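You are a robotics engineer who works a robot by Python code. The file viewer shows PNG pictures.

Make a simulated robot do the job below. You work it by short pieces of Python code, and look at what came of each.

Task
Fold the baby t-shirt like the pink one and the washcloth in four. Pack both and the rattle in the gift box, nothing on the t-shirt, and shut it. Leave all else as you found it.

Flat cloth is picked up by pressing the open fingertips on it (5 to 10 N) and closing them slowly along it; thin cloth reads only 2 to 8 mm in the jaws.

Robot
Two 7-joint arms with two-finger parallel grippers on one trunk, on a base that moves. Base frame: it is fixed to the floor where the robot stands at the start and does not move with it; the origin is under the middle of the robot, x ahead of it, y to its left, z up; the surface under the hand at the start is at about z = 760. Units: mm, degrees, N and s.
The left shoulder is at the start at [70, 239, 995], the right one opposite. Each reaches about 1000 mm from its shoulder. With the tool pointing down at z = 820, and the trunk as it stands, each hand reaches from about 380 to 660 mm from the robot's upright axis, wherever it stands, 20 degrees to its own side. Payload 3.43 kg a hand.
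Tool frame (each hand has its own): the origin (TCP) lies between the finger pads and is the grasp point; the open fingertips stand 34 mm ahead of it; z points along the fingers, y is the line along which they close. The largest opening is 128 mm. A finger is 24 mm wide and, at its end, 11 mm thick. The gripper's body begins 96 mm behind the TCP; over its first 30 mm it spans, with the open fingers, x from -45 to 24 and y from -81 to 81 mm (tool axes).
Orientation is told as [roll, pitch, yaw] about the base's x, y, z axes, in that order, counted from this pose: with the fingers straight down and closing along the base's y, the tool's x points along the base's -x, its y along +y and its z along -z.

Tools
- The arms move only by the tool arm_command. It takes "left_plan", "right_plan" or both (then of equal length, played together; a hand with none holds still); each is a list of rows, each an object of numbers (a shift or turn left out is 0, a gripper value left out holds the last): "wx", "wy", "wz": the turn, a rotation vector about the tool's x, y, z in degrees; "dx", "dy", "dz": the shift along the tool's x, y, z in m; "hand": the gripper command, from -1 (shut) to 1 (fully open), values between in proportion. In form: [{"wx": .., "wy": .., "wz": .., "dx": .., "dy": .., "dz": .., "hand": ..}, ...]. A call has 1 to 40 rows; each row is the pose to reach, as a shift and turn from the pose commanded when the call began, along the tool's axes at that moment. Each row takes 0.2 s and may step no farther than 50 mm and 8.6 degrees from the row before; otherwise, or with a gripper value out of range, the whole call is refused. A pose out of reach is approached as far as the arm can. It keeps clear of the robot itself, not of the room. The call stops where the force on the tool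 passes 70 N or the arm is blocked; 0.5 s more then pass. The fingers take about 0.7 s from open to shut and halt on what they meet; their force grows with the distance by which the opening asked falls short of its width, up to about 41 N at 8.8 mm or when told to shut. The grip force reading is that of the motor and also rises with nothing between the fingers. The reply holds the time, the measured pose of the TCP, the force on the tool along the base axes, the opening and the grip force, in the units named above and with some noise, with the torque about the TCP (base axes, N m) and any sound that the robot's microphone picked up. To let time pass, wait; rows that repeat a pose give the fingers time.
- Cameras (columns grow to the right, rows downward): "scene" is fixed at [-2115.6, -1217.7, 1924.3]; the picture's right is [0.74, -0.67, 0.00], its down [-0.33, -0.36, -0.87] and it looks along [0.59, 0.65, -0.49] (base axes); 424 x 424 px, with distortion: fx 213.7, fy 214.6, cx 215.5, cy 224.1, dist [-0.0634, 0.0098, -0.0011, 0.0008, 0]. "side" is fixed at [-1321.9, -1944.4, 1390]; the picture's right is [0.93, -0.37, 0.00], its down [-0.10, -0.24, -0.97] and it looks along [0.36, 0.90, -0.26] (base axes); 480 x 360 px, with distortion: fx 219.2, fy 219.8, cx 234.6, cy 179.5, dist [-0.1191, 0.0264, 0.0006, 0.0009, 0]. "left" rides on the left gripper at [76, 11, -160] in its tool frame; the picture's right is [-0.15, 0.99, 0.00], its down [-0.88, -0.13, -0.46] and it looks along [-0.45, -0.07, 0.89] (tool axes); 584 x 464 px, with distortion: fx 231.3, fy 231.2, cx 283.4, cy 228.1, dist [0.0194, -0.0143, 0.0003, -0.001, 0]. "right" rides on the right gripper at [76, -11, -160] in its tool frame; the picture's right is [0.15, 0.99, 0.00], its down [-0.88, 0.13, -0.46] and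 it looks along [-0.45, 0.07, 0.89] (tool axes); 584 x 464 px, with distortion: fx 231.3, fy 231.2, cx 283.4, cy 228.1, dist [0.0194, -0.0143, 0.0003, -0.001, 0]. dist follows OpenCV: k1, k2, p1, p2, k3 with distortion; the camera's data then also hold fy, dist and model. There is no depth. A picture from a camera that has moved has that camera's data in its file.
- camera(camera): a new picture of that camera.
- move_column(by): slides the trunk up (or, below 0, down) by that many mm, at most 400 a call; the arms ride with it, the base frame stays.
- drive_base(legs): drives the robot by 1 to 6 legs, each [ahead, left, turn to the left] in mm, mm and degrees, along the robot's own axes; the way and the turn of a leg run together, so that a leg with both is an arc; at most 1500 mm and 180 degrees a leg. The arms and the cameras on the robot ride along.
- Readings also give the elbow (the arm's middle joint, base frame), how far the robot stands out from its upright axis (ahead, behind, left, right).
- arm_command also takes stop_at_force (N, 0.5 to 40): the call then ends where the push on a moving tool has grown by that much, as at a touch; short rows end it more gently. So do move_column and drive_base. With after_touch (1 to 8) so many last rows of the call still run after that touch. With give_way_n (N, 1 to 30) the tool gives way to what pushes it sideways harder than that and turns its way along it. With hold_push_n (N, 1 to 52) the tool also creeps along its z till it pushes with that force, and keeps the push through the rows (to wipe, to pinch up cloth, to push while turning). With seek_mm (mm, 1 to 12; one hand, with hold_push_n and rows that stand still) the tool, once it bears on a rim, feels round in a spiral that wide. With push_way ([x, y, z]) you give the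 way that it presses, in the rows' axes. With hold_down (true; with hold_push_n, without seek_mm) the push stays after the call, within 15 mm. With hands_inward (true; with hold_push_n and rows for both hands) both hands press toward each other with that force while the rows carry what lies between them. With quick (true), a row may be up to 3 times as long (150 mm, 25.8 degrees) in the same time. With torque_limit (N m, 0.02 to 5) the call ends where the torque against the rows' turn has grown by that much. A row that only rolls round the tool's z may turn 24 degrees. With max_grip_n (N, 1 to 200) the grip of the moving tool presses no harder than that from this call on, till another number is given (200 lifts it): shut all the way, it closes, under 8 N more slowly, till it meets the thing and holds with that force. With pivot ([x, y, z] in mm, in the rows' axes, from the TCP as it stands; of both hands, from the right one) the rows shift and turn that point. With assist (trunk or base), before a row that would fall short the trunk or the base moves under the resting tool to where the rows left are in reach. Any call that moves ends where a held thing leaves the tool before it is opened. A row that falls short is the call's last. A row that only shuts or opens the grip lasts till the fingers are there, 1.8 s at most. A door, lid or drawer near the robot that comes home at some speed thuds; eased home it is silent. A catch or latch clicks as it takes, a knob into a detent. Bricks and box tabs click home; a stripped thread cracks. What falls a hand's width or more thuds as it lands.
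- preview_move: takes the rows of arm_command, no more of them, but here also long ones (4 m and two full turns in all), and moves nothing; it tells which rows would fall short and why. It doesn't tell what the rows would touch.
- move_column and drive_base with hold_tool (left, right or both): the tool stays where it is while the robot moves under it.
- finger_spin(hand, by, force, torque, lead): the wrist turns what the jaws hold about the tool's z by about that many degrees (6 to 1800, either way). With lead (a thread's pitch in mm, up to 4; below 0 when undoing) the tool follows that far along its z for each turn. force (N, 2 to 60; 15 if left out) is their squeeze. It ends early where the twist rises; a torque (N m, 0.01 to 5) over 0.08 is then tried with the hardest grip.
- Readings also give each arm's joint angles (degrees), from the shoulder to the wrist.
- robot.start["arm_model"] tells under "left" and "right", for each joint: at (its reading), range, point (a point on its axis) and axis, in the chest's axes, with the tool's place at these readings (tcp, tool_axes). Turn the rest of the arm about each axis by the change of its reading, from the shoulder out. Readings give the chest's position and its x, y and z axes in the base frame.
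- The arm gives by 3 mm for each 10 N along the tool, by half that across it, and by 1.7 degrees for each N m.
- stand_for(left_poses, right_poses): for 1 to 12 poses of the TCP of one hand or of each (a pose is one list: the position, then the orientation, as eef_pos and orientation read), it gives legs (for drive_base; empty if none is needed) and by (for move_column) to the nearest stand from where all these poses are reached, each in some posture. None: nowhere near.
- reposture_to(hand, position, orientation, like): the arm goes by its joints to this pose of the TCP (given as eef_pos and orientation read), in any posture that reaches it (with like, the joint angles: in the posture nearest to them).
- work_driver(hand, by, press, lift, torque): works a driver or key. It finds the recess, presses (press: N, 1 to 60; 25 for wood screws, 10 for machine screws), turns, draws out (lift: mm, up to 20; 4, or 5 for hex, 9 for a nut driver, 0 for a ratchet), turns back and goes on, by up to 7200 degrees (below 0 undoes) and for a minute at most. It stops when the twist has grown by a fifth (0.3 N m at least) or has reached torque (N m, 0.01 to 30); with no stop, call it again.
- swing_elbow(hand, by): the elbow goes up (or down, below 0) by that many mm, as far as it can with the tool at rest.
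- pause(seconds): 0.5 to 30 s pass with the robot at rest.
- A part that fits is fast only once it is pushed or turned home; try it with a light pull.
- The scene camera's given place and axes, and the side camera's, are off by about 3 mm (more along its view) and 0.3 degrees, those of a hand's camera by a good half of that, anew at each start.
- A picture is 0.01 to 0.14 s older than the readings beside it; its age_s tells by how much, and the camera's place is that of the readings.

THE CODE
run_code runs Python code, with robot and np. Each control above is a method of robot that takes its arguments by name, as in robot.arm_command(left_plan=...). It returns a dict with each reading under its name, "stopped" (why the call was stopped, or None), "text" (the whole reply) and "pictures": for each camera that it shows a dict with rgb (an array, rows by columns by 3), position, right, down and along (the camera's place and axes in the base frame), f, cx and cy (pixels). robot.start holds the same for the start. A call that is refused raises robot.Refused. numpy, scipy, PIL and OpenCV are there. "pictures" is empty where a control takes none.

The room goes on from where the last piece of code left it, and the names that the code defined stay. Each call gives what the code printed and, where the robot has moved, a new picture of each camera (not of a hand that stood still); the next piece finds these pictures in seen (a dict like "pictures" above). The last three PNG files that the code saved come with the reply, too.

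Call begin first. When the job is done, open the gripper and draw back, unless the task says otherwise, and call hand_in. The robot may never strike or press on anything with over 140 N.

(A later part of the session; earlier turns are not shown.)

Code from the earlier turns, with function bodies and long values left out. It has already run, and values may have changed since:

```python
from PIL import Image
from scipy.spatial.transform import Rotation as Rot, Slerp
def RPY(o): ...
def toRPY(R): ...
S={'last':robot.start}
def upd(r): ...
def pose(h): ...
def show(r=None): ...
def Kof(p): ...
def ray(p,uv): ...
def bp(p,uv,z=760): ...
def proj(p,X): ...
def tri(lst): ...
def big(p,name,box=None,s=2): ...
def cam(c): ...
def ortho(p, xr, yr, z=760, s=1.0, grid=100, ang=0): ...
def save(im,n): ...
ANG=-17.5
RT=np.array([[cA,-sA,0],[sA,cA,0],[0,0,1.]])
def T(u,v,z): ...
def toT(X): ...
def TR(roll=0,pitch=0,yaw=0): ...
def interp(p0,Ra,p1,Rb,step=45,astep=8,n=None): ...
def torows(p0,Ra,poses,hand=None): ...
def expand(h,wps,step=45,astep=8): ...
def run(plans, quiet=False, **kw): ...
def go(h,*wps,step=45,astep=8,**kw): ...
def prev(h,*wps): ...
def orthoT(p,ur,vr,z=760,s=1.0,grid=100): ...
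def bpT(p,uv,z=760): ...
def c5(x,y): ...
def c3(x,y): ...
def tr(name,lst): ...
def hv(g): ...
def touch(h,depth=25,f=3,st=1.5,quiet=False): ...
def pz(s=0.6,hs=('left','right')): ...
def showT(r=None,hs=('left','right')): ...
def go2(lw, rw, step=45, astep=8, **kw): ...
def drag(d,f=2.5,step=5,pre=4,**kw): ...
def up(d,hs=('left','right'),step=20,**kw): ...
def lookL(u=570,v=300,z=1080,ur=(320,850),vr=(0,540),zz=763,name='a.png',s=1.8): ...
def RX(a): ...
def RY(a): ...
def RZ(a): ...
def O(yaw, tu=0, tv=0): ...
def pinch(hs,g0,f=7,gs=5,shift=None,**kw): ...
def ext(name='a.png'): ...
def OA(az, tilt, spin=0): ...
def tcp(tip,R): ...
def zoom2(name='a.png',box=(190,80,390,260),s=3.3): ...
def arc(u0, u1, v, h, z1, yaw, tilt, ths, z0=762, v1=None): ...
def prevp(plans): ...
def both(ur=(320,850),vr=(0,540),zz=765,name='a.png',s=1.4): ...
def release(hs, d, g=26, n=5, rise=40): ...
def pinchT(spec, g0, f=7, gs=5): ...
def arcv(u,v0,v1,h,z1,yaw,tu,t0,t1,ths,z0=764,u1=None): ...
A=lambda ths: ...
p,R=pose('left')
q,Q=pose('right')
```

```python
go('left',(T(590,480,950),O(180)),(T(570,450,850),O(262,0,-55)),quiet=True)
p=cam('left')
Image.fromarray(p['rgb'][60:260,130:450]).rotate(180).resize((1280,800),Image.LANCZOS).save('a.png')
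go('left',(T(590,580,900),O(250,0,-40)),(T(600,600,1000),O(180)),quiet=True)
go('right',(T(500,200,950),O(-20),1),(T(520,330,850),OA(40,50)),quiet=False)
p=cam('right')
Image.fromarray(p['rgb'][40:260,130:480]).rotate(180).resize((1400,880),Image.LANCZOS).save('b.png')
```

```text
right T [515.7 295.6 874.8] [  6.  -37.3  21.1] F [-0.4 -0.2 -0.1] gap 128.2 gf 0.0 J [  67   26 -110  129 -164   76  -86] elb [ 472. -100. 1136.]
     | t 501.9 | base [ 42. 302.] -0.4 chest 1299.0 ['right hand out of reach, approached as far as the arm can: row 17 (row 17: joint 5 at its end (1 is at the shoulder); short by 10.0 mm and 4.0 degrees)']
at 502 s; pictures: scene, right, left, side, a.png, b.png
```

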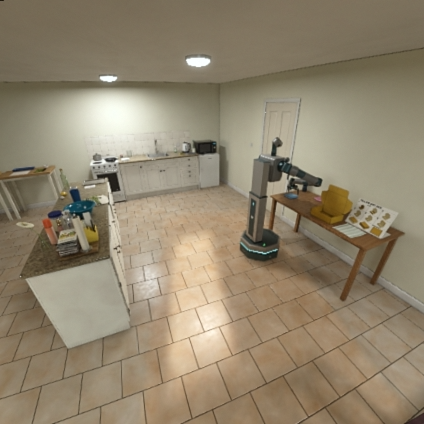

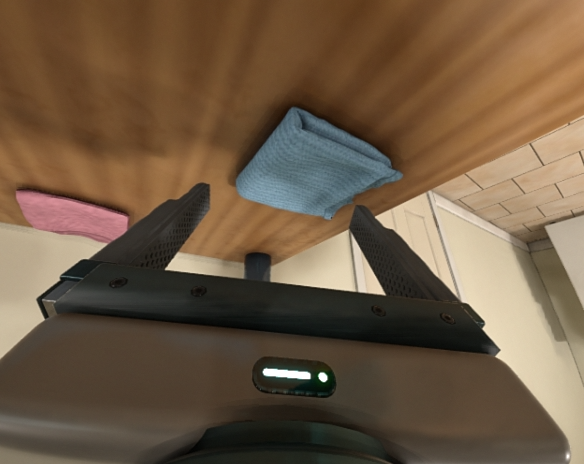

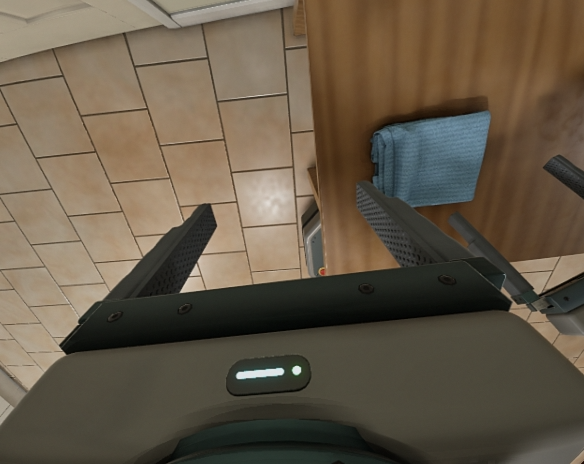

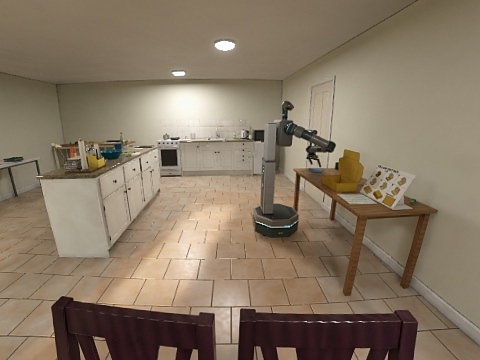

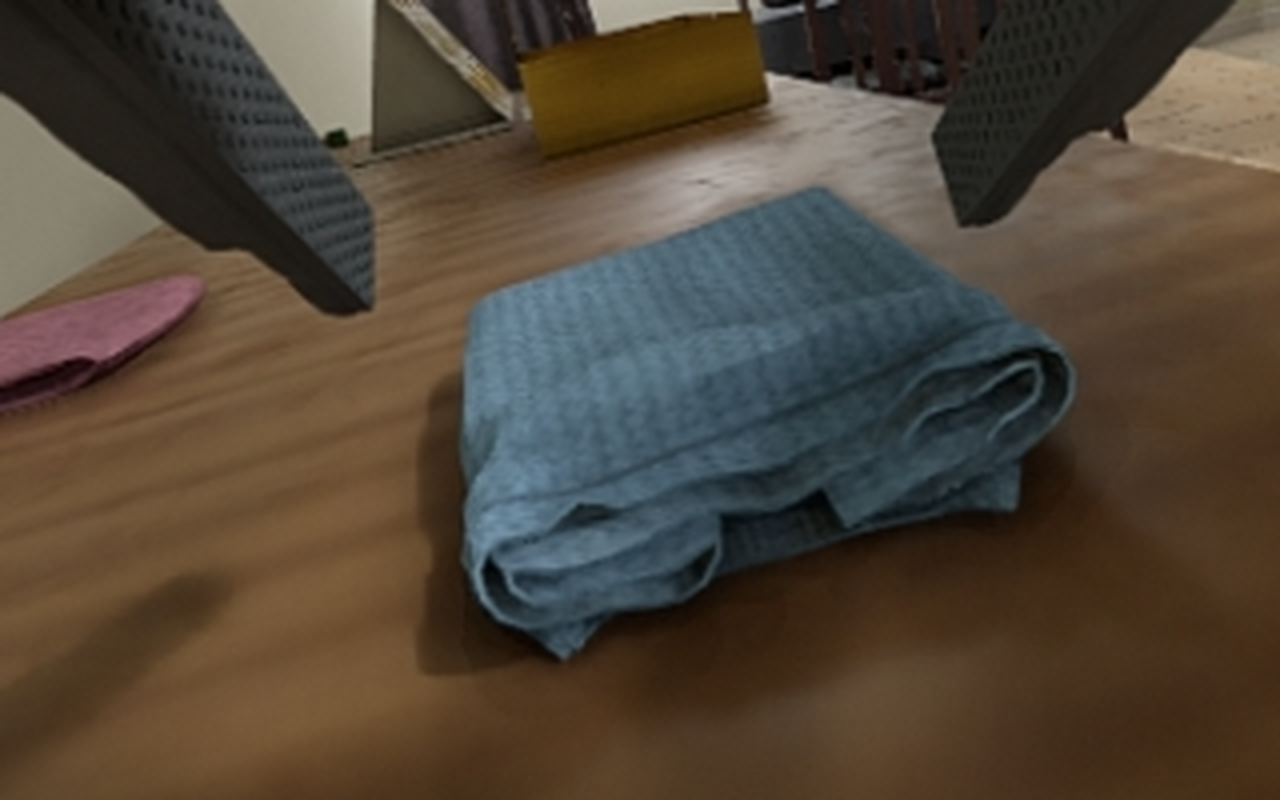

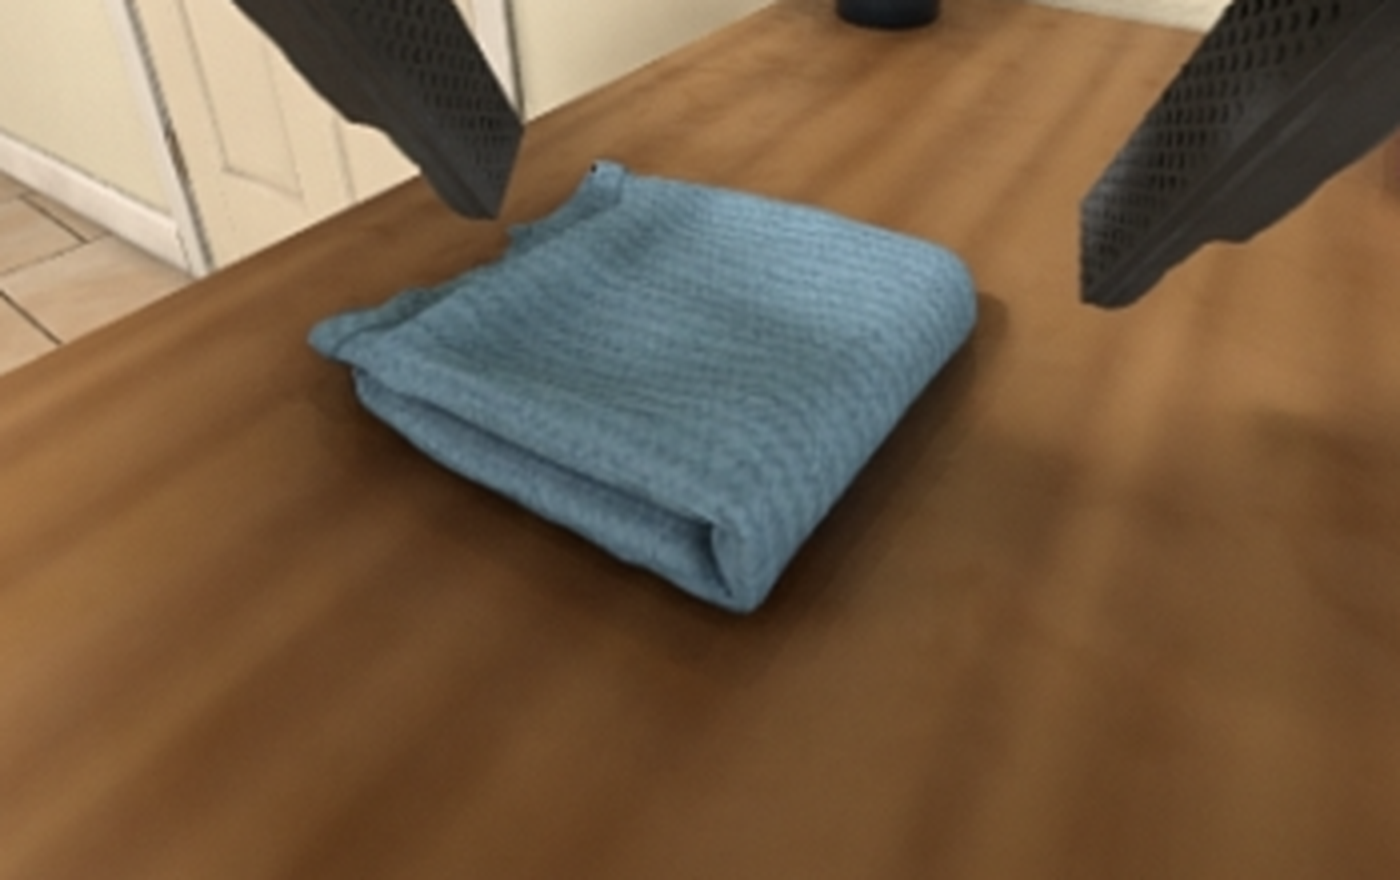

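```python
def pat(h,u,v,R,g,ztop=845,f=8,quiet=True):
    go(h,(T(u,v,ztop),R,hv(g)),quiet=True)
    r=touch(h,ztop-793,f=f,st=4,quiet=True)
    z=pose(h)[0][2]-793
    go(h,(T(u,v,ztop),R),quiet=True,step=25)
    return round(z,1)
go('right',(T(530,270,920),O(-30)),(T(560,300,870),O(-90)),quiet=True)
print([pat('right',561,v,O(-90),g) for v,g in ((302,96),(302,30),(345,96),(390,96),(432,92),(432,30))])
go('right',(T(520,150,950),O(-90)),quiet=True)
pL=lookL(u=560,v=410,z=950,zz=778,ur=(440,690),vr=(230,520),s=3.4)
```

```text
[np.float64(12.3), np.float64(11.4), np.float64(12.3), np.float64(10.7), np.float64(8.7), np.float64(8.0)]
at 542 s; pictures: scene, right, left, side, a.png
```

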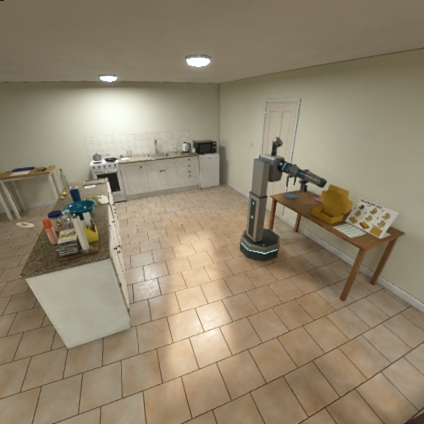

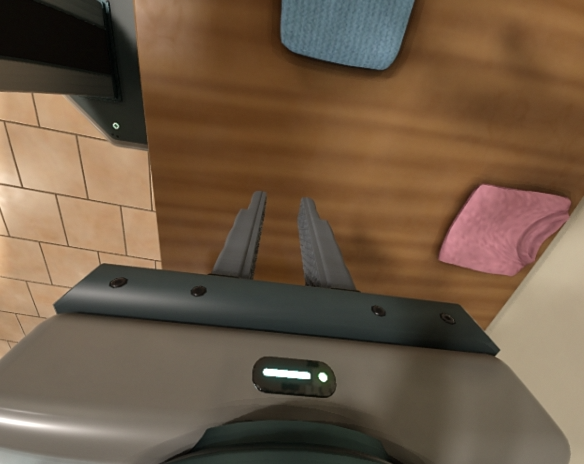

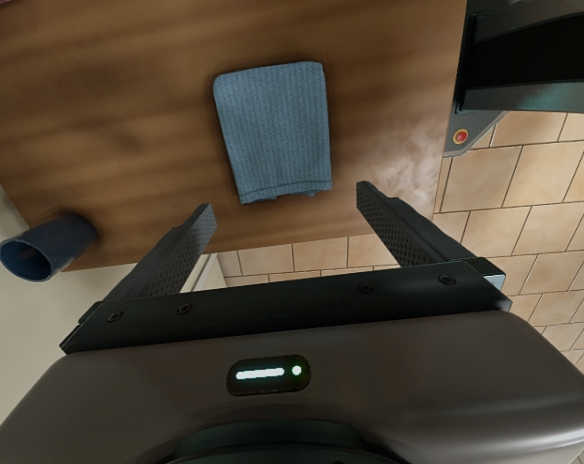

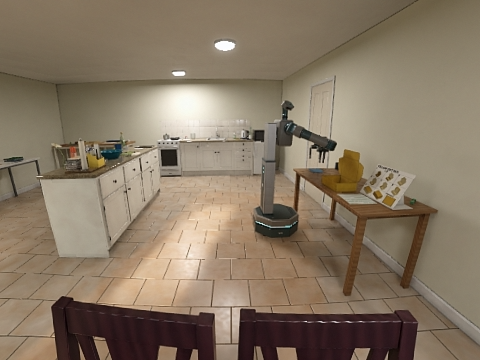

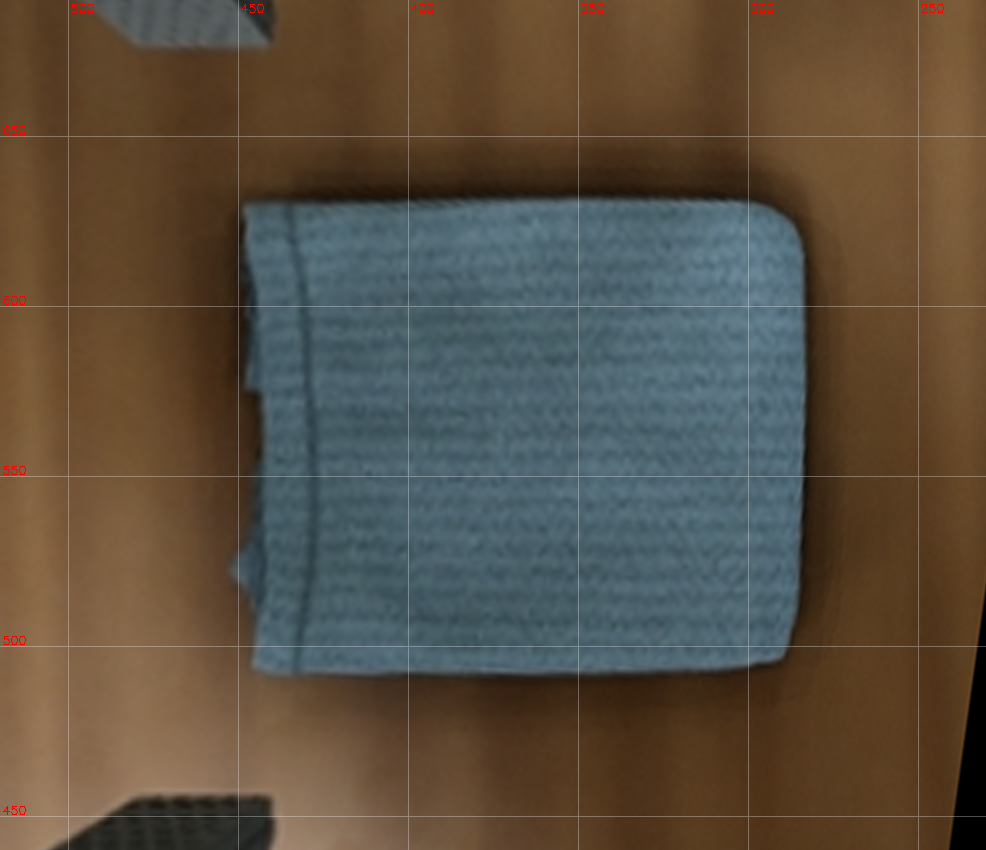

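```python
go('right',(T(480,0,1000),O(-90)),quiet=True)
go('left',(T(597,368,900),O(180),hv(96)),(T(597,368,835),None),quiet=True)
touch('left',40,f=2,st=2.5)
drag({'left':T(-110,0,0)},f=2.5,step=6)
save(orthoT(cam('left'),(250,650),(200,540),z=778,s=2.2,grid=50),'a.png')
```

```text
left T [598.4 366.3 805.9] [  0.    0.1 179.6] F [0.6 0.3 2.4] gap 96.1 gf 0.1 J [  60   23  -86   95 -119   84   72] elb [ 463.  674. 1095.]
    stopped in row 14 (left hand): the force on the tool changed by as much as was asked; the commanded pose now l | t 551.4 | base [ 42. 302.] -0.4 chest 1297.5 
left T [488.6 367.2 804.6] [  0.    0.3 179.5] F [ 1.1 -0.7  2.5] gap 96.1 gf 0.1 J [  54   27  -88  113 -125   89   86] elb [ 437.  703. 1068.]
     | t 556.5 | base [ 42. 302.] -0.4 chest 1297.5
at 556 s; pictures: scene, right, left, side, a.png
```

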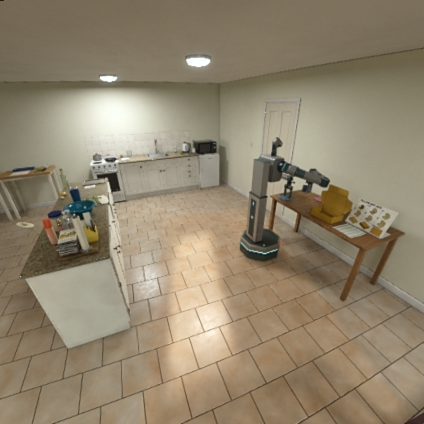

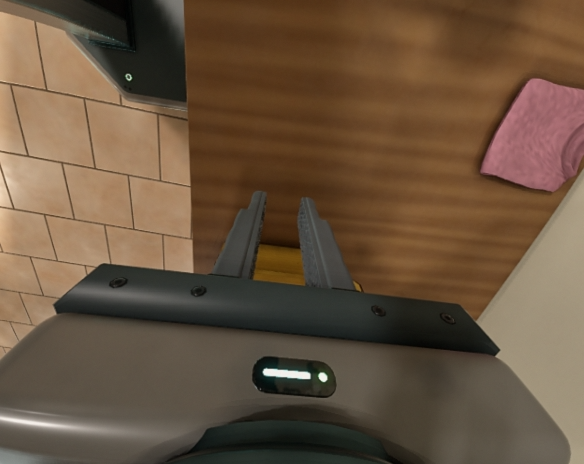

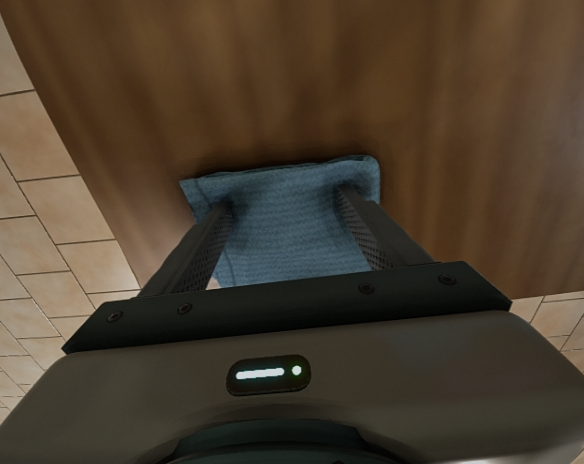

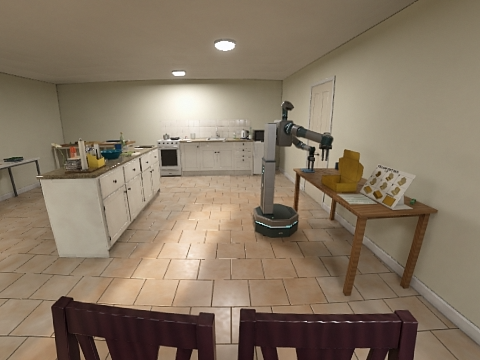

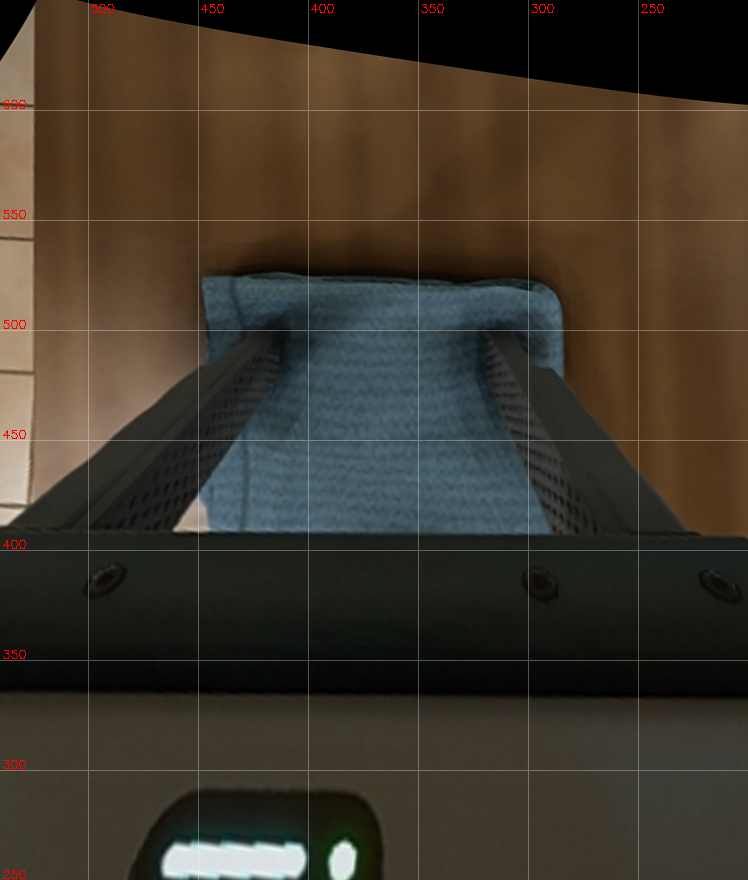

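```python
drag({'left':T(-113,0,0)},f=2.5,step=6)
up(60,hs=['left'],quiet=True)
go('left',(T(400,400,960),O(90),1),quiet=True)
p=cam('left');save(orthoT(p,(220,460),(230,520),z=775,s=3.4,grid=50),'a.png')
print(bpT(p,[[300,100]],760))
AM=robot.start['arm_model']
def fk(h,q,allp=False):
    m=AM[h];Rr=np.eye(3);t=np.zeros(3);pts=[]
    for i in range(7):
        a=np.array(m['axis'][i]);a=a/np.linalg.norm(a);c=np.array(m['point'][i])
        pts.append(Rr@c+t)
        Q=Rot.from_rotvec(a*np.radians(q[i]-m['at'][i])).as_matrix()
        t=t+Rr@(c-Q@c);Rr=Rr@Q
    p=Rr@np.array(m['tcp'])+t;R=Rr@np.array(m['tool_axes']).T
    return (p,R,np.array(pts)) if allp else (p,R)
def chest():
    r=S['last'];return np.array(r['chest position']),np.array(r['chest axes']).T
for h in ('left','right'):
    c,C=chest();p_,R_,pts=fk(h,S['last'][h+'_joint angles'],True)
    print(h,np.round(c+C@p_-pose(h)[0],1),np.degrees(Rot.from_matrix((C@R_).T@pose(h)[1]).magnitude()),np.round(toT(c+pts@C.T)))
```

```text
left T [374.8 367.8 805.2] [  0.    0.2 179.6] F [-0.3  0.9  2.3] gap 96.1 gf 0.0 J [  47   27  -92  128 -134   96   99] elb [ 404.  708. 1031.]
     | t 561.6 | base [ 42. 302.] -0.4 chest 1298.2 
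[[365.8780935  316.22524371 760.        ]]
left [-1.5  1.6  1.2] 0.23577382043640516 [[ 114.  466. 1298.]
 [ 115.  542. 1298.]
 [ 222.  606. 1270.]
 [ 489.  726. 1196.]
 [ 479.  614. 1190.]
 [ 398.  401. 1198.]
 [ 398.  401. 1143.]]
right [-0.2  1.9  3. ] 0.27061660275000265 [[ 112.  139. 1299.]
 [ 112.   63. 1299.]
 [ 168.  -50. 1275.]
 [ 327. -300. 1217.]
 [ 395. -211. 1220.]
 [ 477.    2. 1238.]
 [ 477.    2. 1183.]]
at 566 s; pictures: scene, left, side, a.png
```

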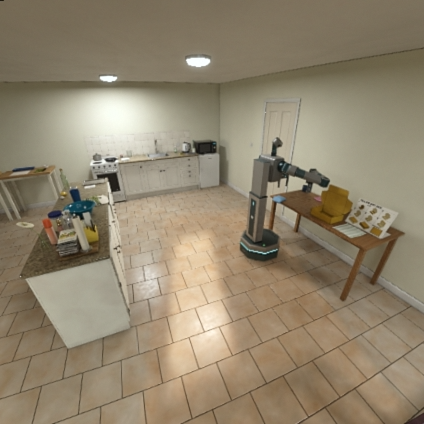

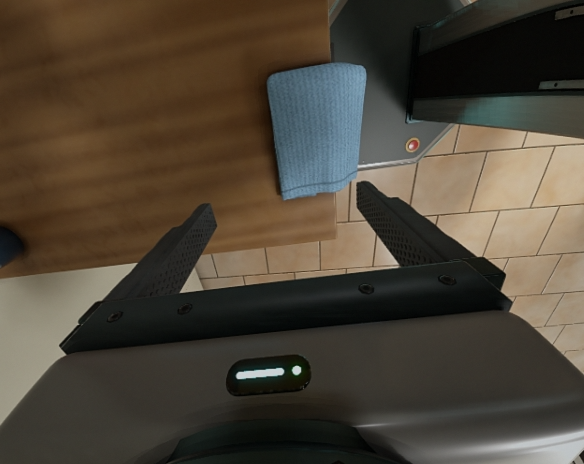

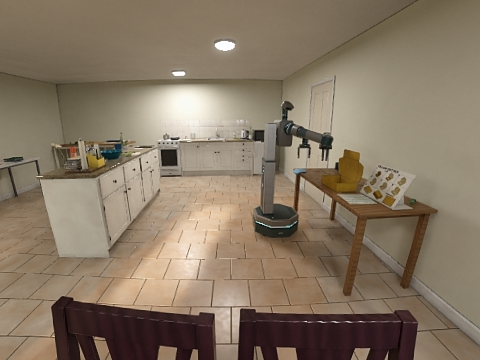

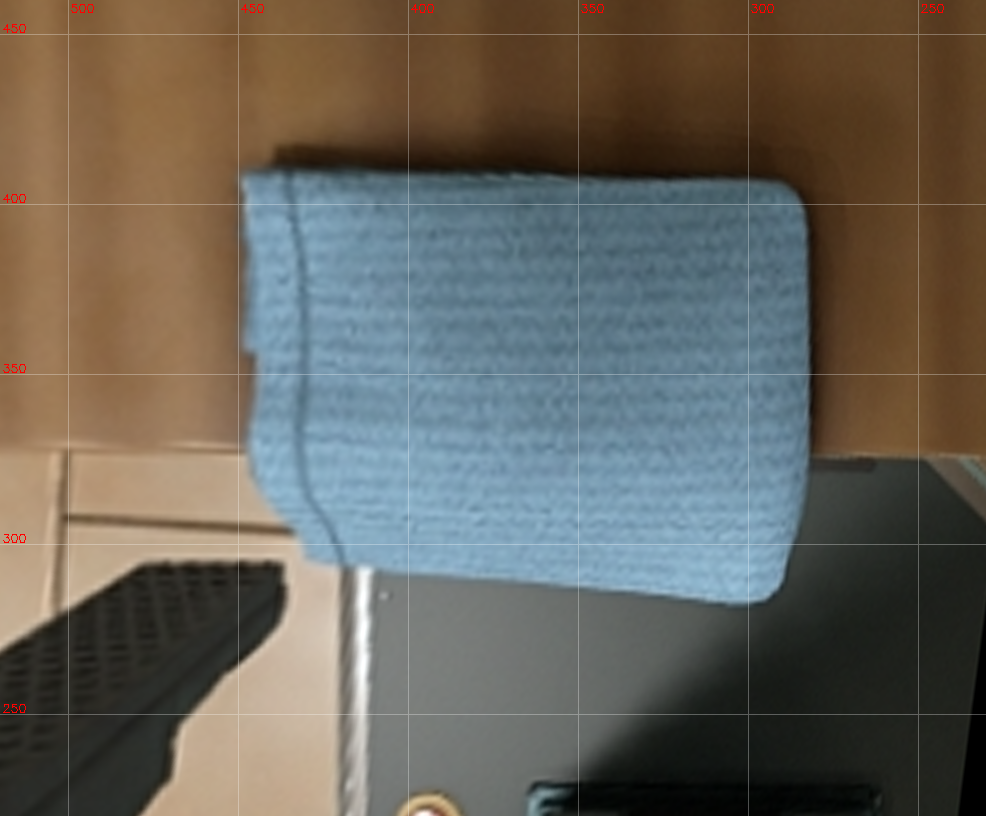

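```python
from scipy.optimize import least_squares
def ik(h,p,R,q0,base=None,w=0.02):
    # base: (u,v,heading rel. table,chest z) or None for the present
    if base is None: c,C=chest()
    else:
        C=RT@RZ(base[2]);c=T(base[0],base[1],base[3])+C@np.array([4,0,0])
    pc=C.T@(p-c);Rc=C.T@R
    rg=np.array(AM[h]['range']);q0=np.clip(np.array(q0,float),rg[:,0]+.1,rg[:,1]-.1)
    def f(q):
        a,b=fk(h,q);return np.r_[a-pc,200*Rot.from_matrix(b.T@Rc).as_rotvec(),w*(q-q0)]
    s=least_squares(f,q0,bounds=(rg[:,0],rg[:,1]),max_nfev=60)
    pts=toT(c+fk(h,s.x,True)[2]@C.T)
    return s.x,np.linalg.norm(s.fun[:6]),pts
for base in [(-400,450,0,1050),(-400,560,0,1000),(-450,560,0,1100),(-350,400,0,1000)]:
    for yaw in (-90,90):
        for q0 in ([40,40,-60,90,-120,50,0],[20,30,-20,90,30,-50,0],[30,40,-50,90,-40,-50,0]):
            q,e,pts=ik('right',T(286,380,762),O(yaw,85),q0,base)
            print(base,yaw,np.round(q),round(e,1),np.round(pts[3]))
```

```text
(-400, 450, 0, 1050) -90 [  98.   -1. -147.  110. -164.   99.   61.] 28.1 [  98.  238. 1088.]
(-400, 450, 0, 1050) -90 [  4. -23.  -6. 111. -19. -31.  85.] 0.0 [-265.  383.  662.]
(-400, 450, 0, 1050) -90 [  75.   22. -117.  111.  -19.  -95. -155.] 0.0 [ 62.  78. 934.]
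(-400, 450, 0, 1050) 90 [ 21.  13. -44. 111. -40. -59. -34.] 0.0 [-157.  141.  664.]
(-400, 450, 0, 1050) 90 [ 24.  16. -49. 111. -40. -63. -29.] 0.0 [-136.  118.  679.]
(-400, 450, 0, 1050) 90 [ 32.  21. -60. 111. -38. -69. -19.] 0.0 [-98.  85. 713.]
(-400, 560, 0, 1000) -90 [  10.  -23.   14.  120. -164.   45. -127.] 15.3 [-225.  482.  616.]
(-400, 560, 0, 1000) -90 [ 10. -23.  10. 121.   5. -45.  62.] 0.0 [-225.  484.  617.]
(-400, 560, 0, 1000) -90 [  78.   39. -114.  121.  -21.  -86. -159.] 0.0 [ 11.  73. 920.]
(-400, 560, 0, 1000) 90 [ 30.  33. -49. 121. -27. -65. -24.] 0.0 [-126.  107.  690.]
(-400, 560, 0, 1000) 90 [ 24.  28. -40. 121. -26. -61. -33.] 0.0 [-149.  137.  658.]
(-400, 560, 0, 1000) 90 [ 34.  36. -56. 121. -28. -68. -18.] 0.0 [-109.   90.  715.]
(-450, 560, 0, 1100) -90 [  11.  -21.   14.  102. -164.   28. -128.] 0.1 [-268.  467.  712.]
(-450, 560, 0, 1100) -90 [ 12. -23.  16. 102.  19. -29.  47.] 0.0 [-265.  481.  718.]
(-450, 560, 0, 1100) -90 [  68.   35. -111.  102.  -29.  -76. -153.] 0.0 [-43. 102. 951.]
(-450, 560, 0, 1100) 90 [ 24.  27. -45. 102. -38. -48. -18.] 0.0 [-196.  151.  752.]
(-450, 560, 0, 1100) 90 [ 21.  23. -39. 102. -38. -45. -23.] 0.0 [-211.  171.  737.]
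(-450, 560, 0, 1100) 90 [ 31.  31. -56. 102. -38. -54.  -8.] 0.0 [-168.  122.  786.]
(-350, 400, 0, 1000) -90 [ 103.   -6. -147.  119. -164.  106.   64.] 0.9 [ 139.  229. 1072.]
(-350, 400, 0, 1000) -90 [  1. -23. -19. 119. -34. -41.  96.] 0.0 [-238.  339.  612.]
(-350, 400, 0, 1000) -90 [  87.   11. -126.  119.   -5. -109. -146.] 0.0 [145. 108. 960.]
(-350, 400, 0, 1000) 90 [ 18.   4. -44. 119. -43. -66. -46.] 0.0 [-125.  156.  600.]
(-350, 400, 0, 1000) 90 [ 26.  11. -54. 119. -41. -75. -35.] 0.0 [-75. 107. 627.]
(-350, 400, 0, 1000) 90 [ 32.  15. -62. 119. -39. -81. -28.] 0.0 [-40.  81. 654.]
at 566 s; pictures: none, as the robot has not moved
```

```python
for hd in (-30,-45,-60):
  for (fw,lf) in ((650,100),(700,200),(600,250),(750,50)):
    b=np.array([286,380])-RZ(hd)[:2,:2]@np.array([fw,lf])
    base=(round(b[0]),round(b[1]),hd,1100)
    out=[]
    for yaw,q7 in ((-90,-100),(90,80)):
        q,e,pts=ik('right',T(286,380,762),O(yaw,85),[45,30,-75,70,-30,50,q7],base)
        out.append((np.round(q).astype(int).tolist(),round(e)))
    print(base,out,np.round(pts[3]))
```

```text
(-327, 618, -30, 1100) [([54, 19, -96, 102, -37, -57, -172], 0), ([48, 19, -88, 101, -38, -53, 1], 0)] [-170.  128.  824.]
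(-420, 557, -30, 1100) [([14, -23, -20, 82, -164, 20, -121], 9), ([53, 5, -89, 83, -36, -50, 5], 0)] [-182.  142.  842.]
(-359, 463, -30, 1100) [([56, -1, -102, 91, -33, -68, -172], 0), ([44, 0, -88, 91, -39, -60, -5], 0)] [-141.  102.  794.]
(-389, 712, -30, 1100) [([18, -8, -16, 88, -153, 26, -118], 0), ([55, 21, -88, 88, -39, -40, 12], 0)] [-218.  193.  867.]
(-244, 769, -45, 1100) [([14, 1, -29, 99, -143, 29, -117], 0), ([54, 24, -92, 99, -42, -34, 11], 0)] [-235.  218.  862.]
(-350, 734, -45, 1100) [([22, -10, -31, 82, -146, 24, -119], 0), ([58, 10, -93, 82, -41, -32, 15], 0)] [-241.  233.  871.]
(-315, 627, -45, 1100) [([7, -19, -30, 93, -157, 28, -124], 0), ([52, 6, -95, 93, -37, -45, 4], 0)] [-201.  161.  838.]
(-280, 875, -45, 1100) [([30, 11, -38, 84, -124, 18, -119], 0), ([55, 25, -85, 84, -55, -18, 27], 0)] [-269.  317.  873.]
(-126, 893, -60, 1100) [([32, 19, -54, 93, -109, 15, -124], 0), ([51, 26, -84, 93, -64, -9, 30], 0)] [-278.  361.  856.]
(-237, 886, -60, 1100) [([42, 8, -62, 76, -103, 9, -127], 0), ([42, 8, -62, 76, -103, 9, 53], 0)] [-283.  433.  794.]
(-231, 775, -60, 1100) [([22, -3, -45, 89, -135, 25, -119], 0), ([57, 9, -97, 89, -45, -26, 17], 0)] [-255.  265.  868.]
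(-132, 1005, -60, 1100) [([42, 19, -53, 74, -62, 21, -166], 0), ([41, 19, -53, 74, -62, 21, 14], 0)] [-258.  516.  806.]
at 566 s; pictures: none, as the robot has not moved
```

```python
def basepose():
    b=S['last']['robot x, y, heading'];t=toT([b[0],b[1],0]);return t[0],t[1],b[2]-ANG
def driveto(*goals,**kw):
    u,v,h=basepose();legs=[]
    for (U,V,H) in goals:
        d=RZ(-h)[:2,:2]@np.array([U-u,V-v])
        if np.linalg.norm(d)>3: legs.append([float(d[0]),float(d[1]),0.])
        if abs(H-h)>0.7: legs.append([0.,0.,float(H-h)])
        u,v,h=U,V,H
    r=upd(robot.drive_base(legs=legs,**kw));showT();return r
def col(z):
    r=upd(robot.move_column(by=float(z-S['last']['chest position'][2])));showT();return r
go('left',(T(480,620,1150),O(90)),quiet=True)
go('right',(T(500,60,1100),O(-90)),quiet=True)
driveto((-230,302,0),(-230,850,-50))
col(1130)
w=[(T(60,300,900),O(-110,30)),(T(150,380,800),O(-90,72))]
prev('right',*w,(T(286,380,772),O(-90,72)))
```

```text
left T [ 299.7  717.8 1149.8] [ 0.   0.  39.8] F [-0.2  0.9  0.5] gap 127.9 gf 0.0 J [ 97  66 -82 132 -78  99 -22] elb [ 424. 1029. 1328.]
right T [-120.1  343.9 1099.1] [   0.     0.2 -140.4] F [-0.7  0.1 -0.1] gap 29.7 gf 0.0 J [ 82  52 -72 131 -87 102 -12] elb [-427.  221. 1263.]
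     | t 576.7 | base [-228.  848.] -50.5 chest 1296.1 
left T [300.6 717.8 984.7] [-0.1  0.1 39.8] F [0.2 0.3 0.4] gap 127.9 gf 0.0 J [ 98  66 -82 132 -78  99 -22] elb [ 427. 1029. 1166.]
right T [-118.2  344.6  935.4] [   0.1    0.  -140.6] F [ 0.1 -0.8  0.1] gap 29.7 gf 0.0 J [ 82  51 -72 131 -87 102 -12] elb [-427.  221. 1096.]
     | t 579.2 | base [-228.  848.] -50.5 chest 1130.3 
every row is in reach
at 579 s; pictures: scene, right, left, side
```

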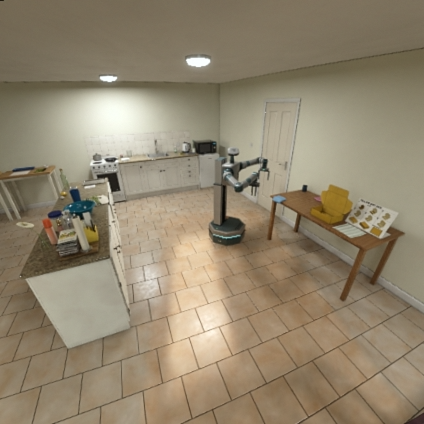

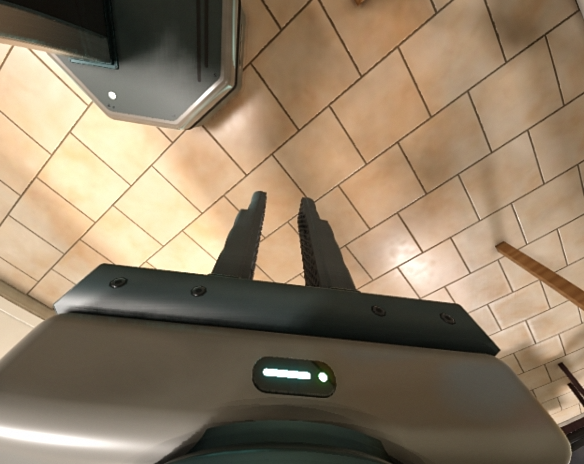

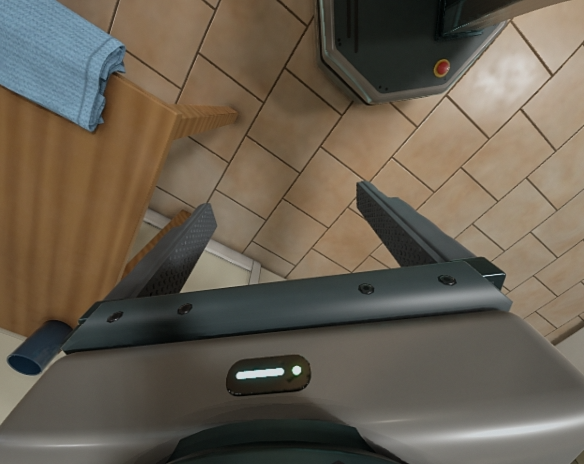

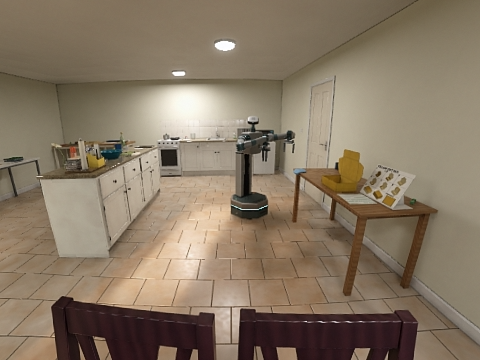

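```python
go('right',(T(60,300,900),O(-110,30),1),(T(190,385,795),O(-90,72)))
wl=[(T(380,720,950),O(130)),(T(380,700,920),O(200)),(T(345,600,850),OA(-95,50))]
prev('left',*wl)
```

```text
right T [189.9 386.5 794. ] [ 72.    0.  -89.8] F [-0.6  1.1  1.7] gap 127.8 gf 0.1 J [  38   32  -64  111 -160   30  -60] elb [-369.  324.  842.]
     | t 582.3 | base [-228.  848.] -50.5 chest 1129.9 
left hand would fall short: row 11, 12, 13, 14 (row 11: joint 7 at its end (1 is at the shoulder); short by 3.0 mm and 39.0 degrees; another posture of the arm reaches the last pose; with assist the robot looks for a place from which the rows are in reach)
at 582 s; pictures: scene, right, side
```

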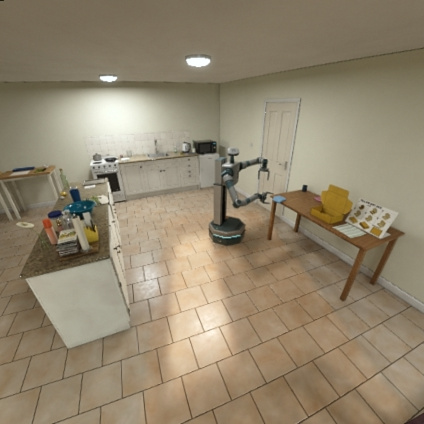

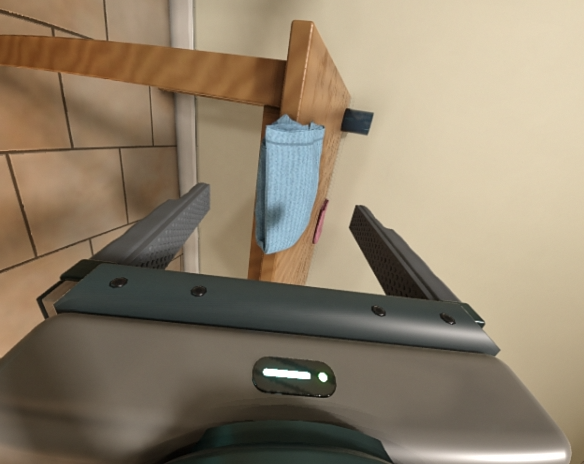

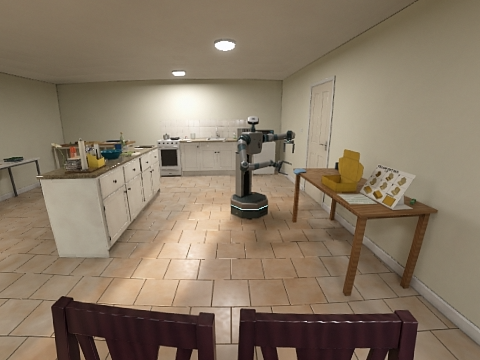

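```python
wl=[(T(380,700,940),O(-40)),(T(345,570,830),OA(-85,45))]
r=prev('left',*wl)
if 'every' in r['text']:
    go('left',*wl)
    p=cam('left');Image.fromarray(p['rgb'][40:280,100:480]).rotate(180).resize((1330,840),Image.LANCZOS).save('a.png')
```

```text
every row is in reach
left T [345.6 569.5 830.1] [  0.1 -45.  -85. ] F [-0.   1.   0.1] gap 127.9 gf 0.0 J [  68   68  -87  127 -133   43 -141] elb [ 413. 1061. 1058.]
     | t 587.2 | base [-228.  848.] -50.5 chest 1125.5
at 587 s; pictures: scene, left, side, a.png
```

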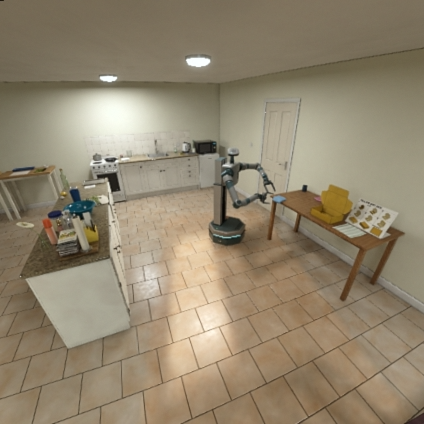

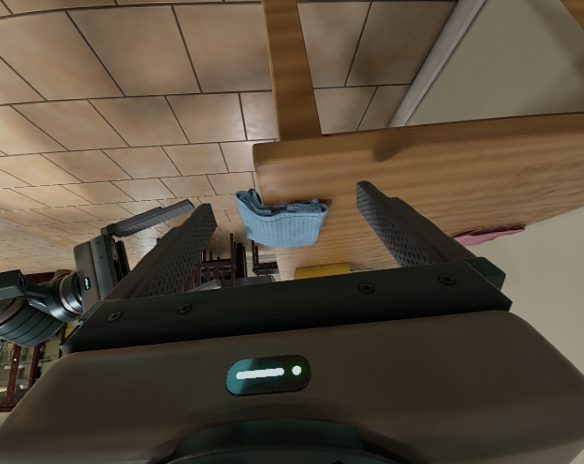

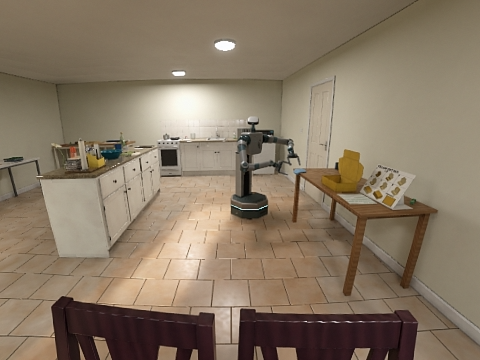

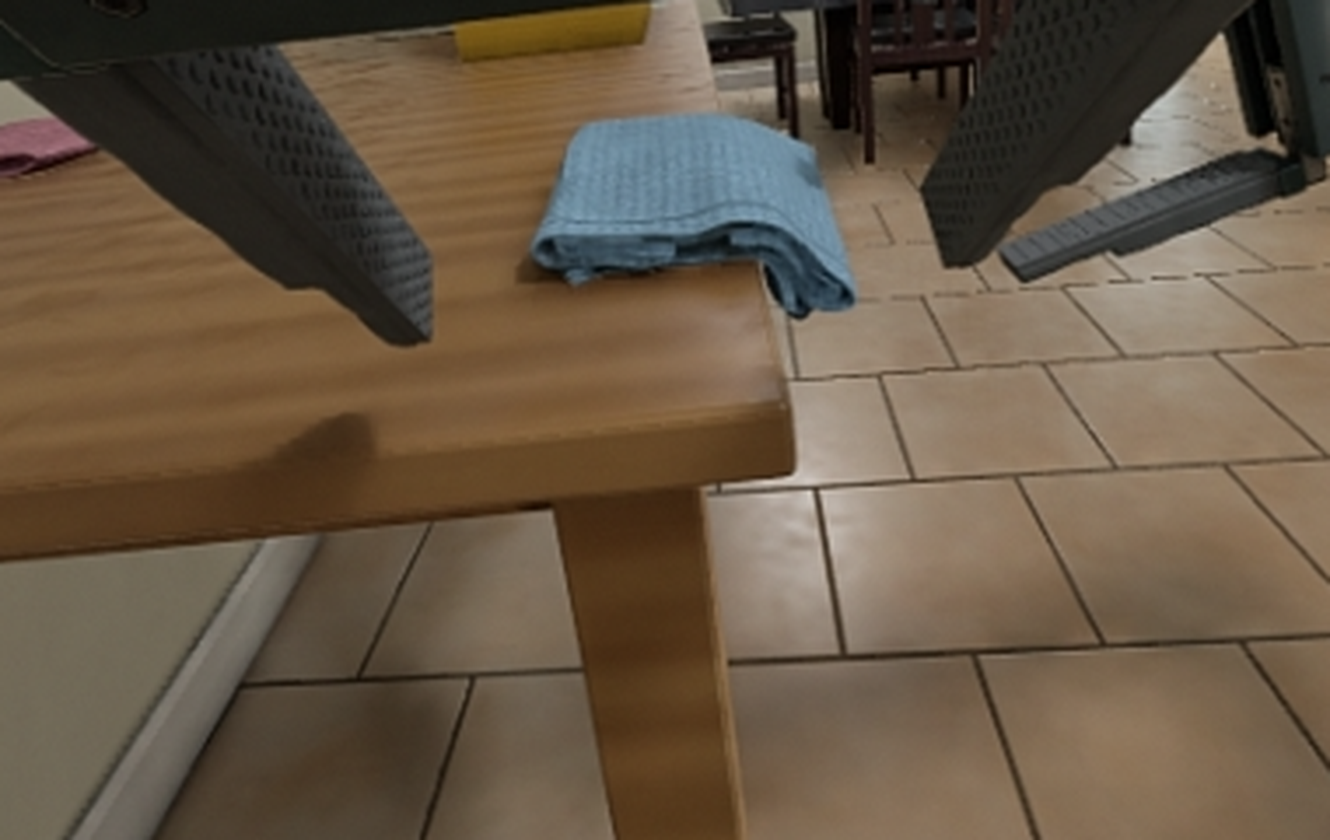

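```python
def lowtip(P,R,g):
    # TCP for the lower finger's pad corner at P
    y=R[:,1]*np.sign(R[2,1])
    return np.array(P,float)-34*R[:,2]+g/2*y
RG=O(-90,77)
wr=[(lowtip(T(240,390,708),RG,128),RG),(lowtip(T(290,390,708),RG,128),RG)]
prev('right',*wr,(lowtip(T(316,390,758),RG,12),RG))
go('right',*wr,step=20)
go('right',(lowtip(T(316,390,710),RG,128),RG),step=5,stop_at_force=4)
def sideL(name='a.png'):
    p=cam('left');Image.fromarray(p['rgb'][130:280,110:350]).rotate(180).resize((1200,750),Image.LANCZOS).save(name)
sideL()
```

```text
every row is in reach
right T [270.4 388.9 777.4] [ 76.9  -0.4 -90.2] F [ 0.2 -0.2 -0.8] gap 127.8 gf 0.0 J [  32   18  -53   97 -151   26  -82] elb [-297.  391.  788.]
     | t 588.7 | base [-228.  848.] -50.5 chest 1127.2 
right T [298.1 390.  779.6] [ 77.    0.2 -89.7] F [-0.1 -0.7  0.5] gap 127.8 gf 0.0 J [  35   15  -54   93 -150   24  -83] elb [-268.  386.  793.]
     | t 590.9 | base [-228.  848.] -50.5 chest 1127.2
at 591 s; pictures: scene, right, side, a.png
```

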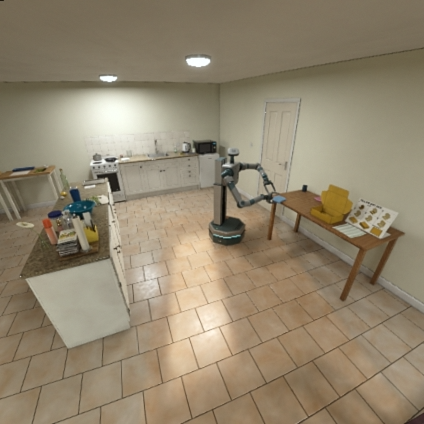

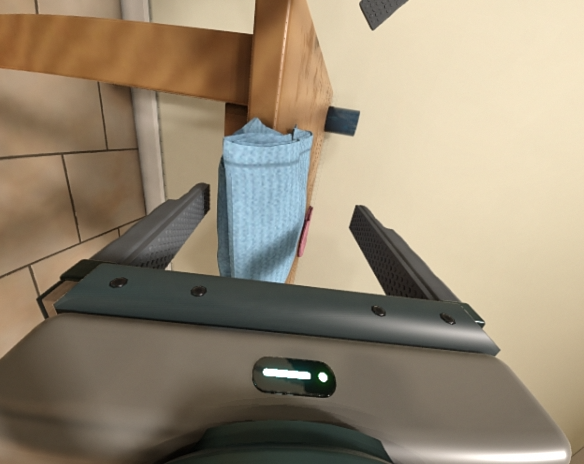

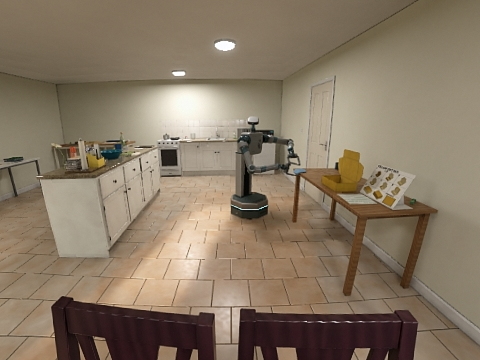

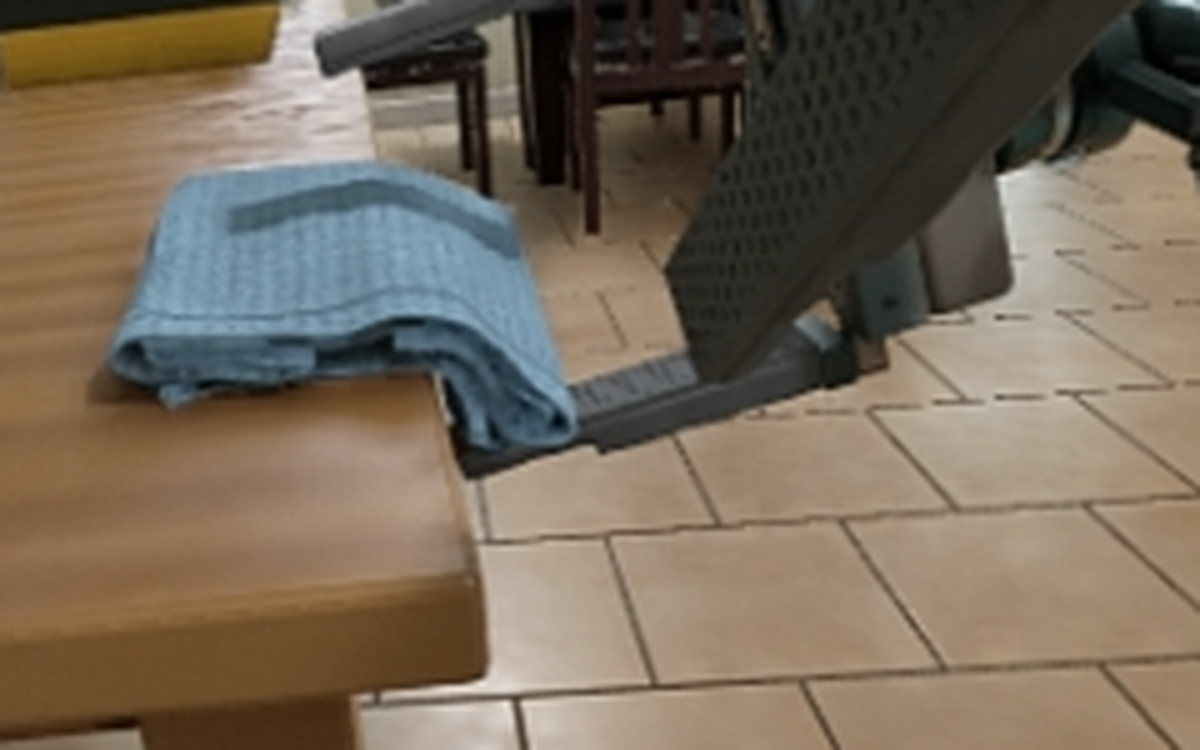

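```python
pl=[]
for (u,z,g) in [(316,718,122),(316,726,114),(314,732,108),(312,738,102),(311,744,96),(311,750,88),(312,754,80),(313,757,70)]:
    pl.append((lowtip(T(u,390,z),RG,g),RG,hv(g)))
run({'right':pl})
sideL()
```

```text
right T [286.9 389.  800.3] [ 76.8   0.  -90.1] F [ 0.4  0.7 -0.6] gap 70.2 gf 0.8 J [  35   16  -52   97 -151   28  -82] elb [-279.  390.  794.]
     | t 593.2 | base [-228.  848.] -50.5 chest 1127.2
at 593 s; pictures: scene, right, side, a.png
```

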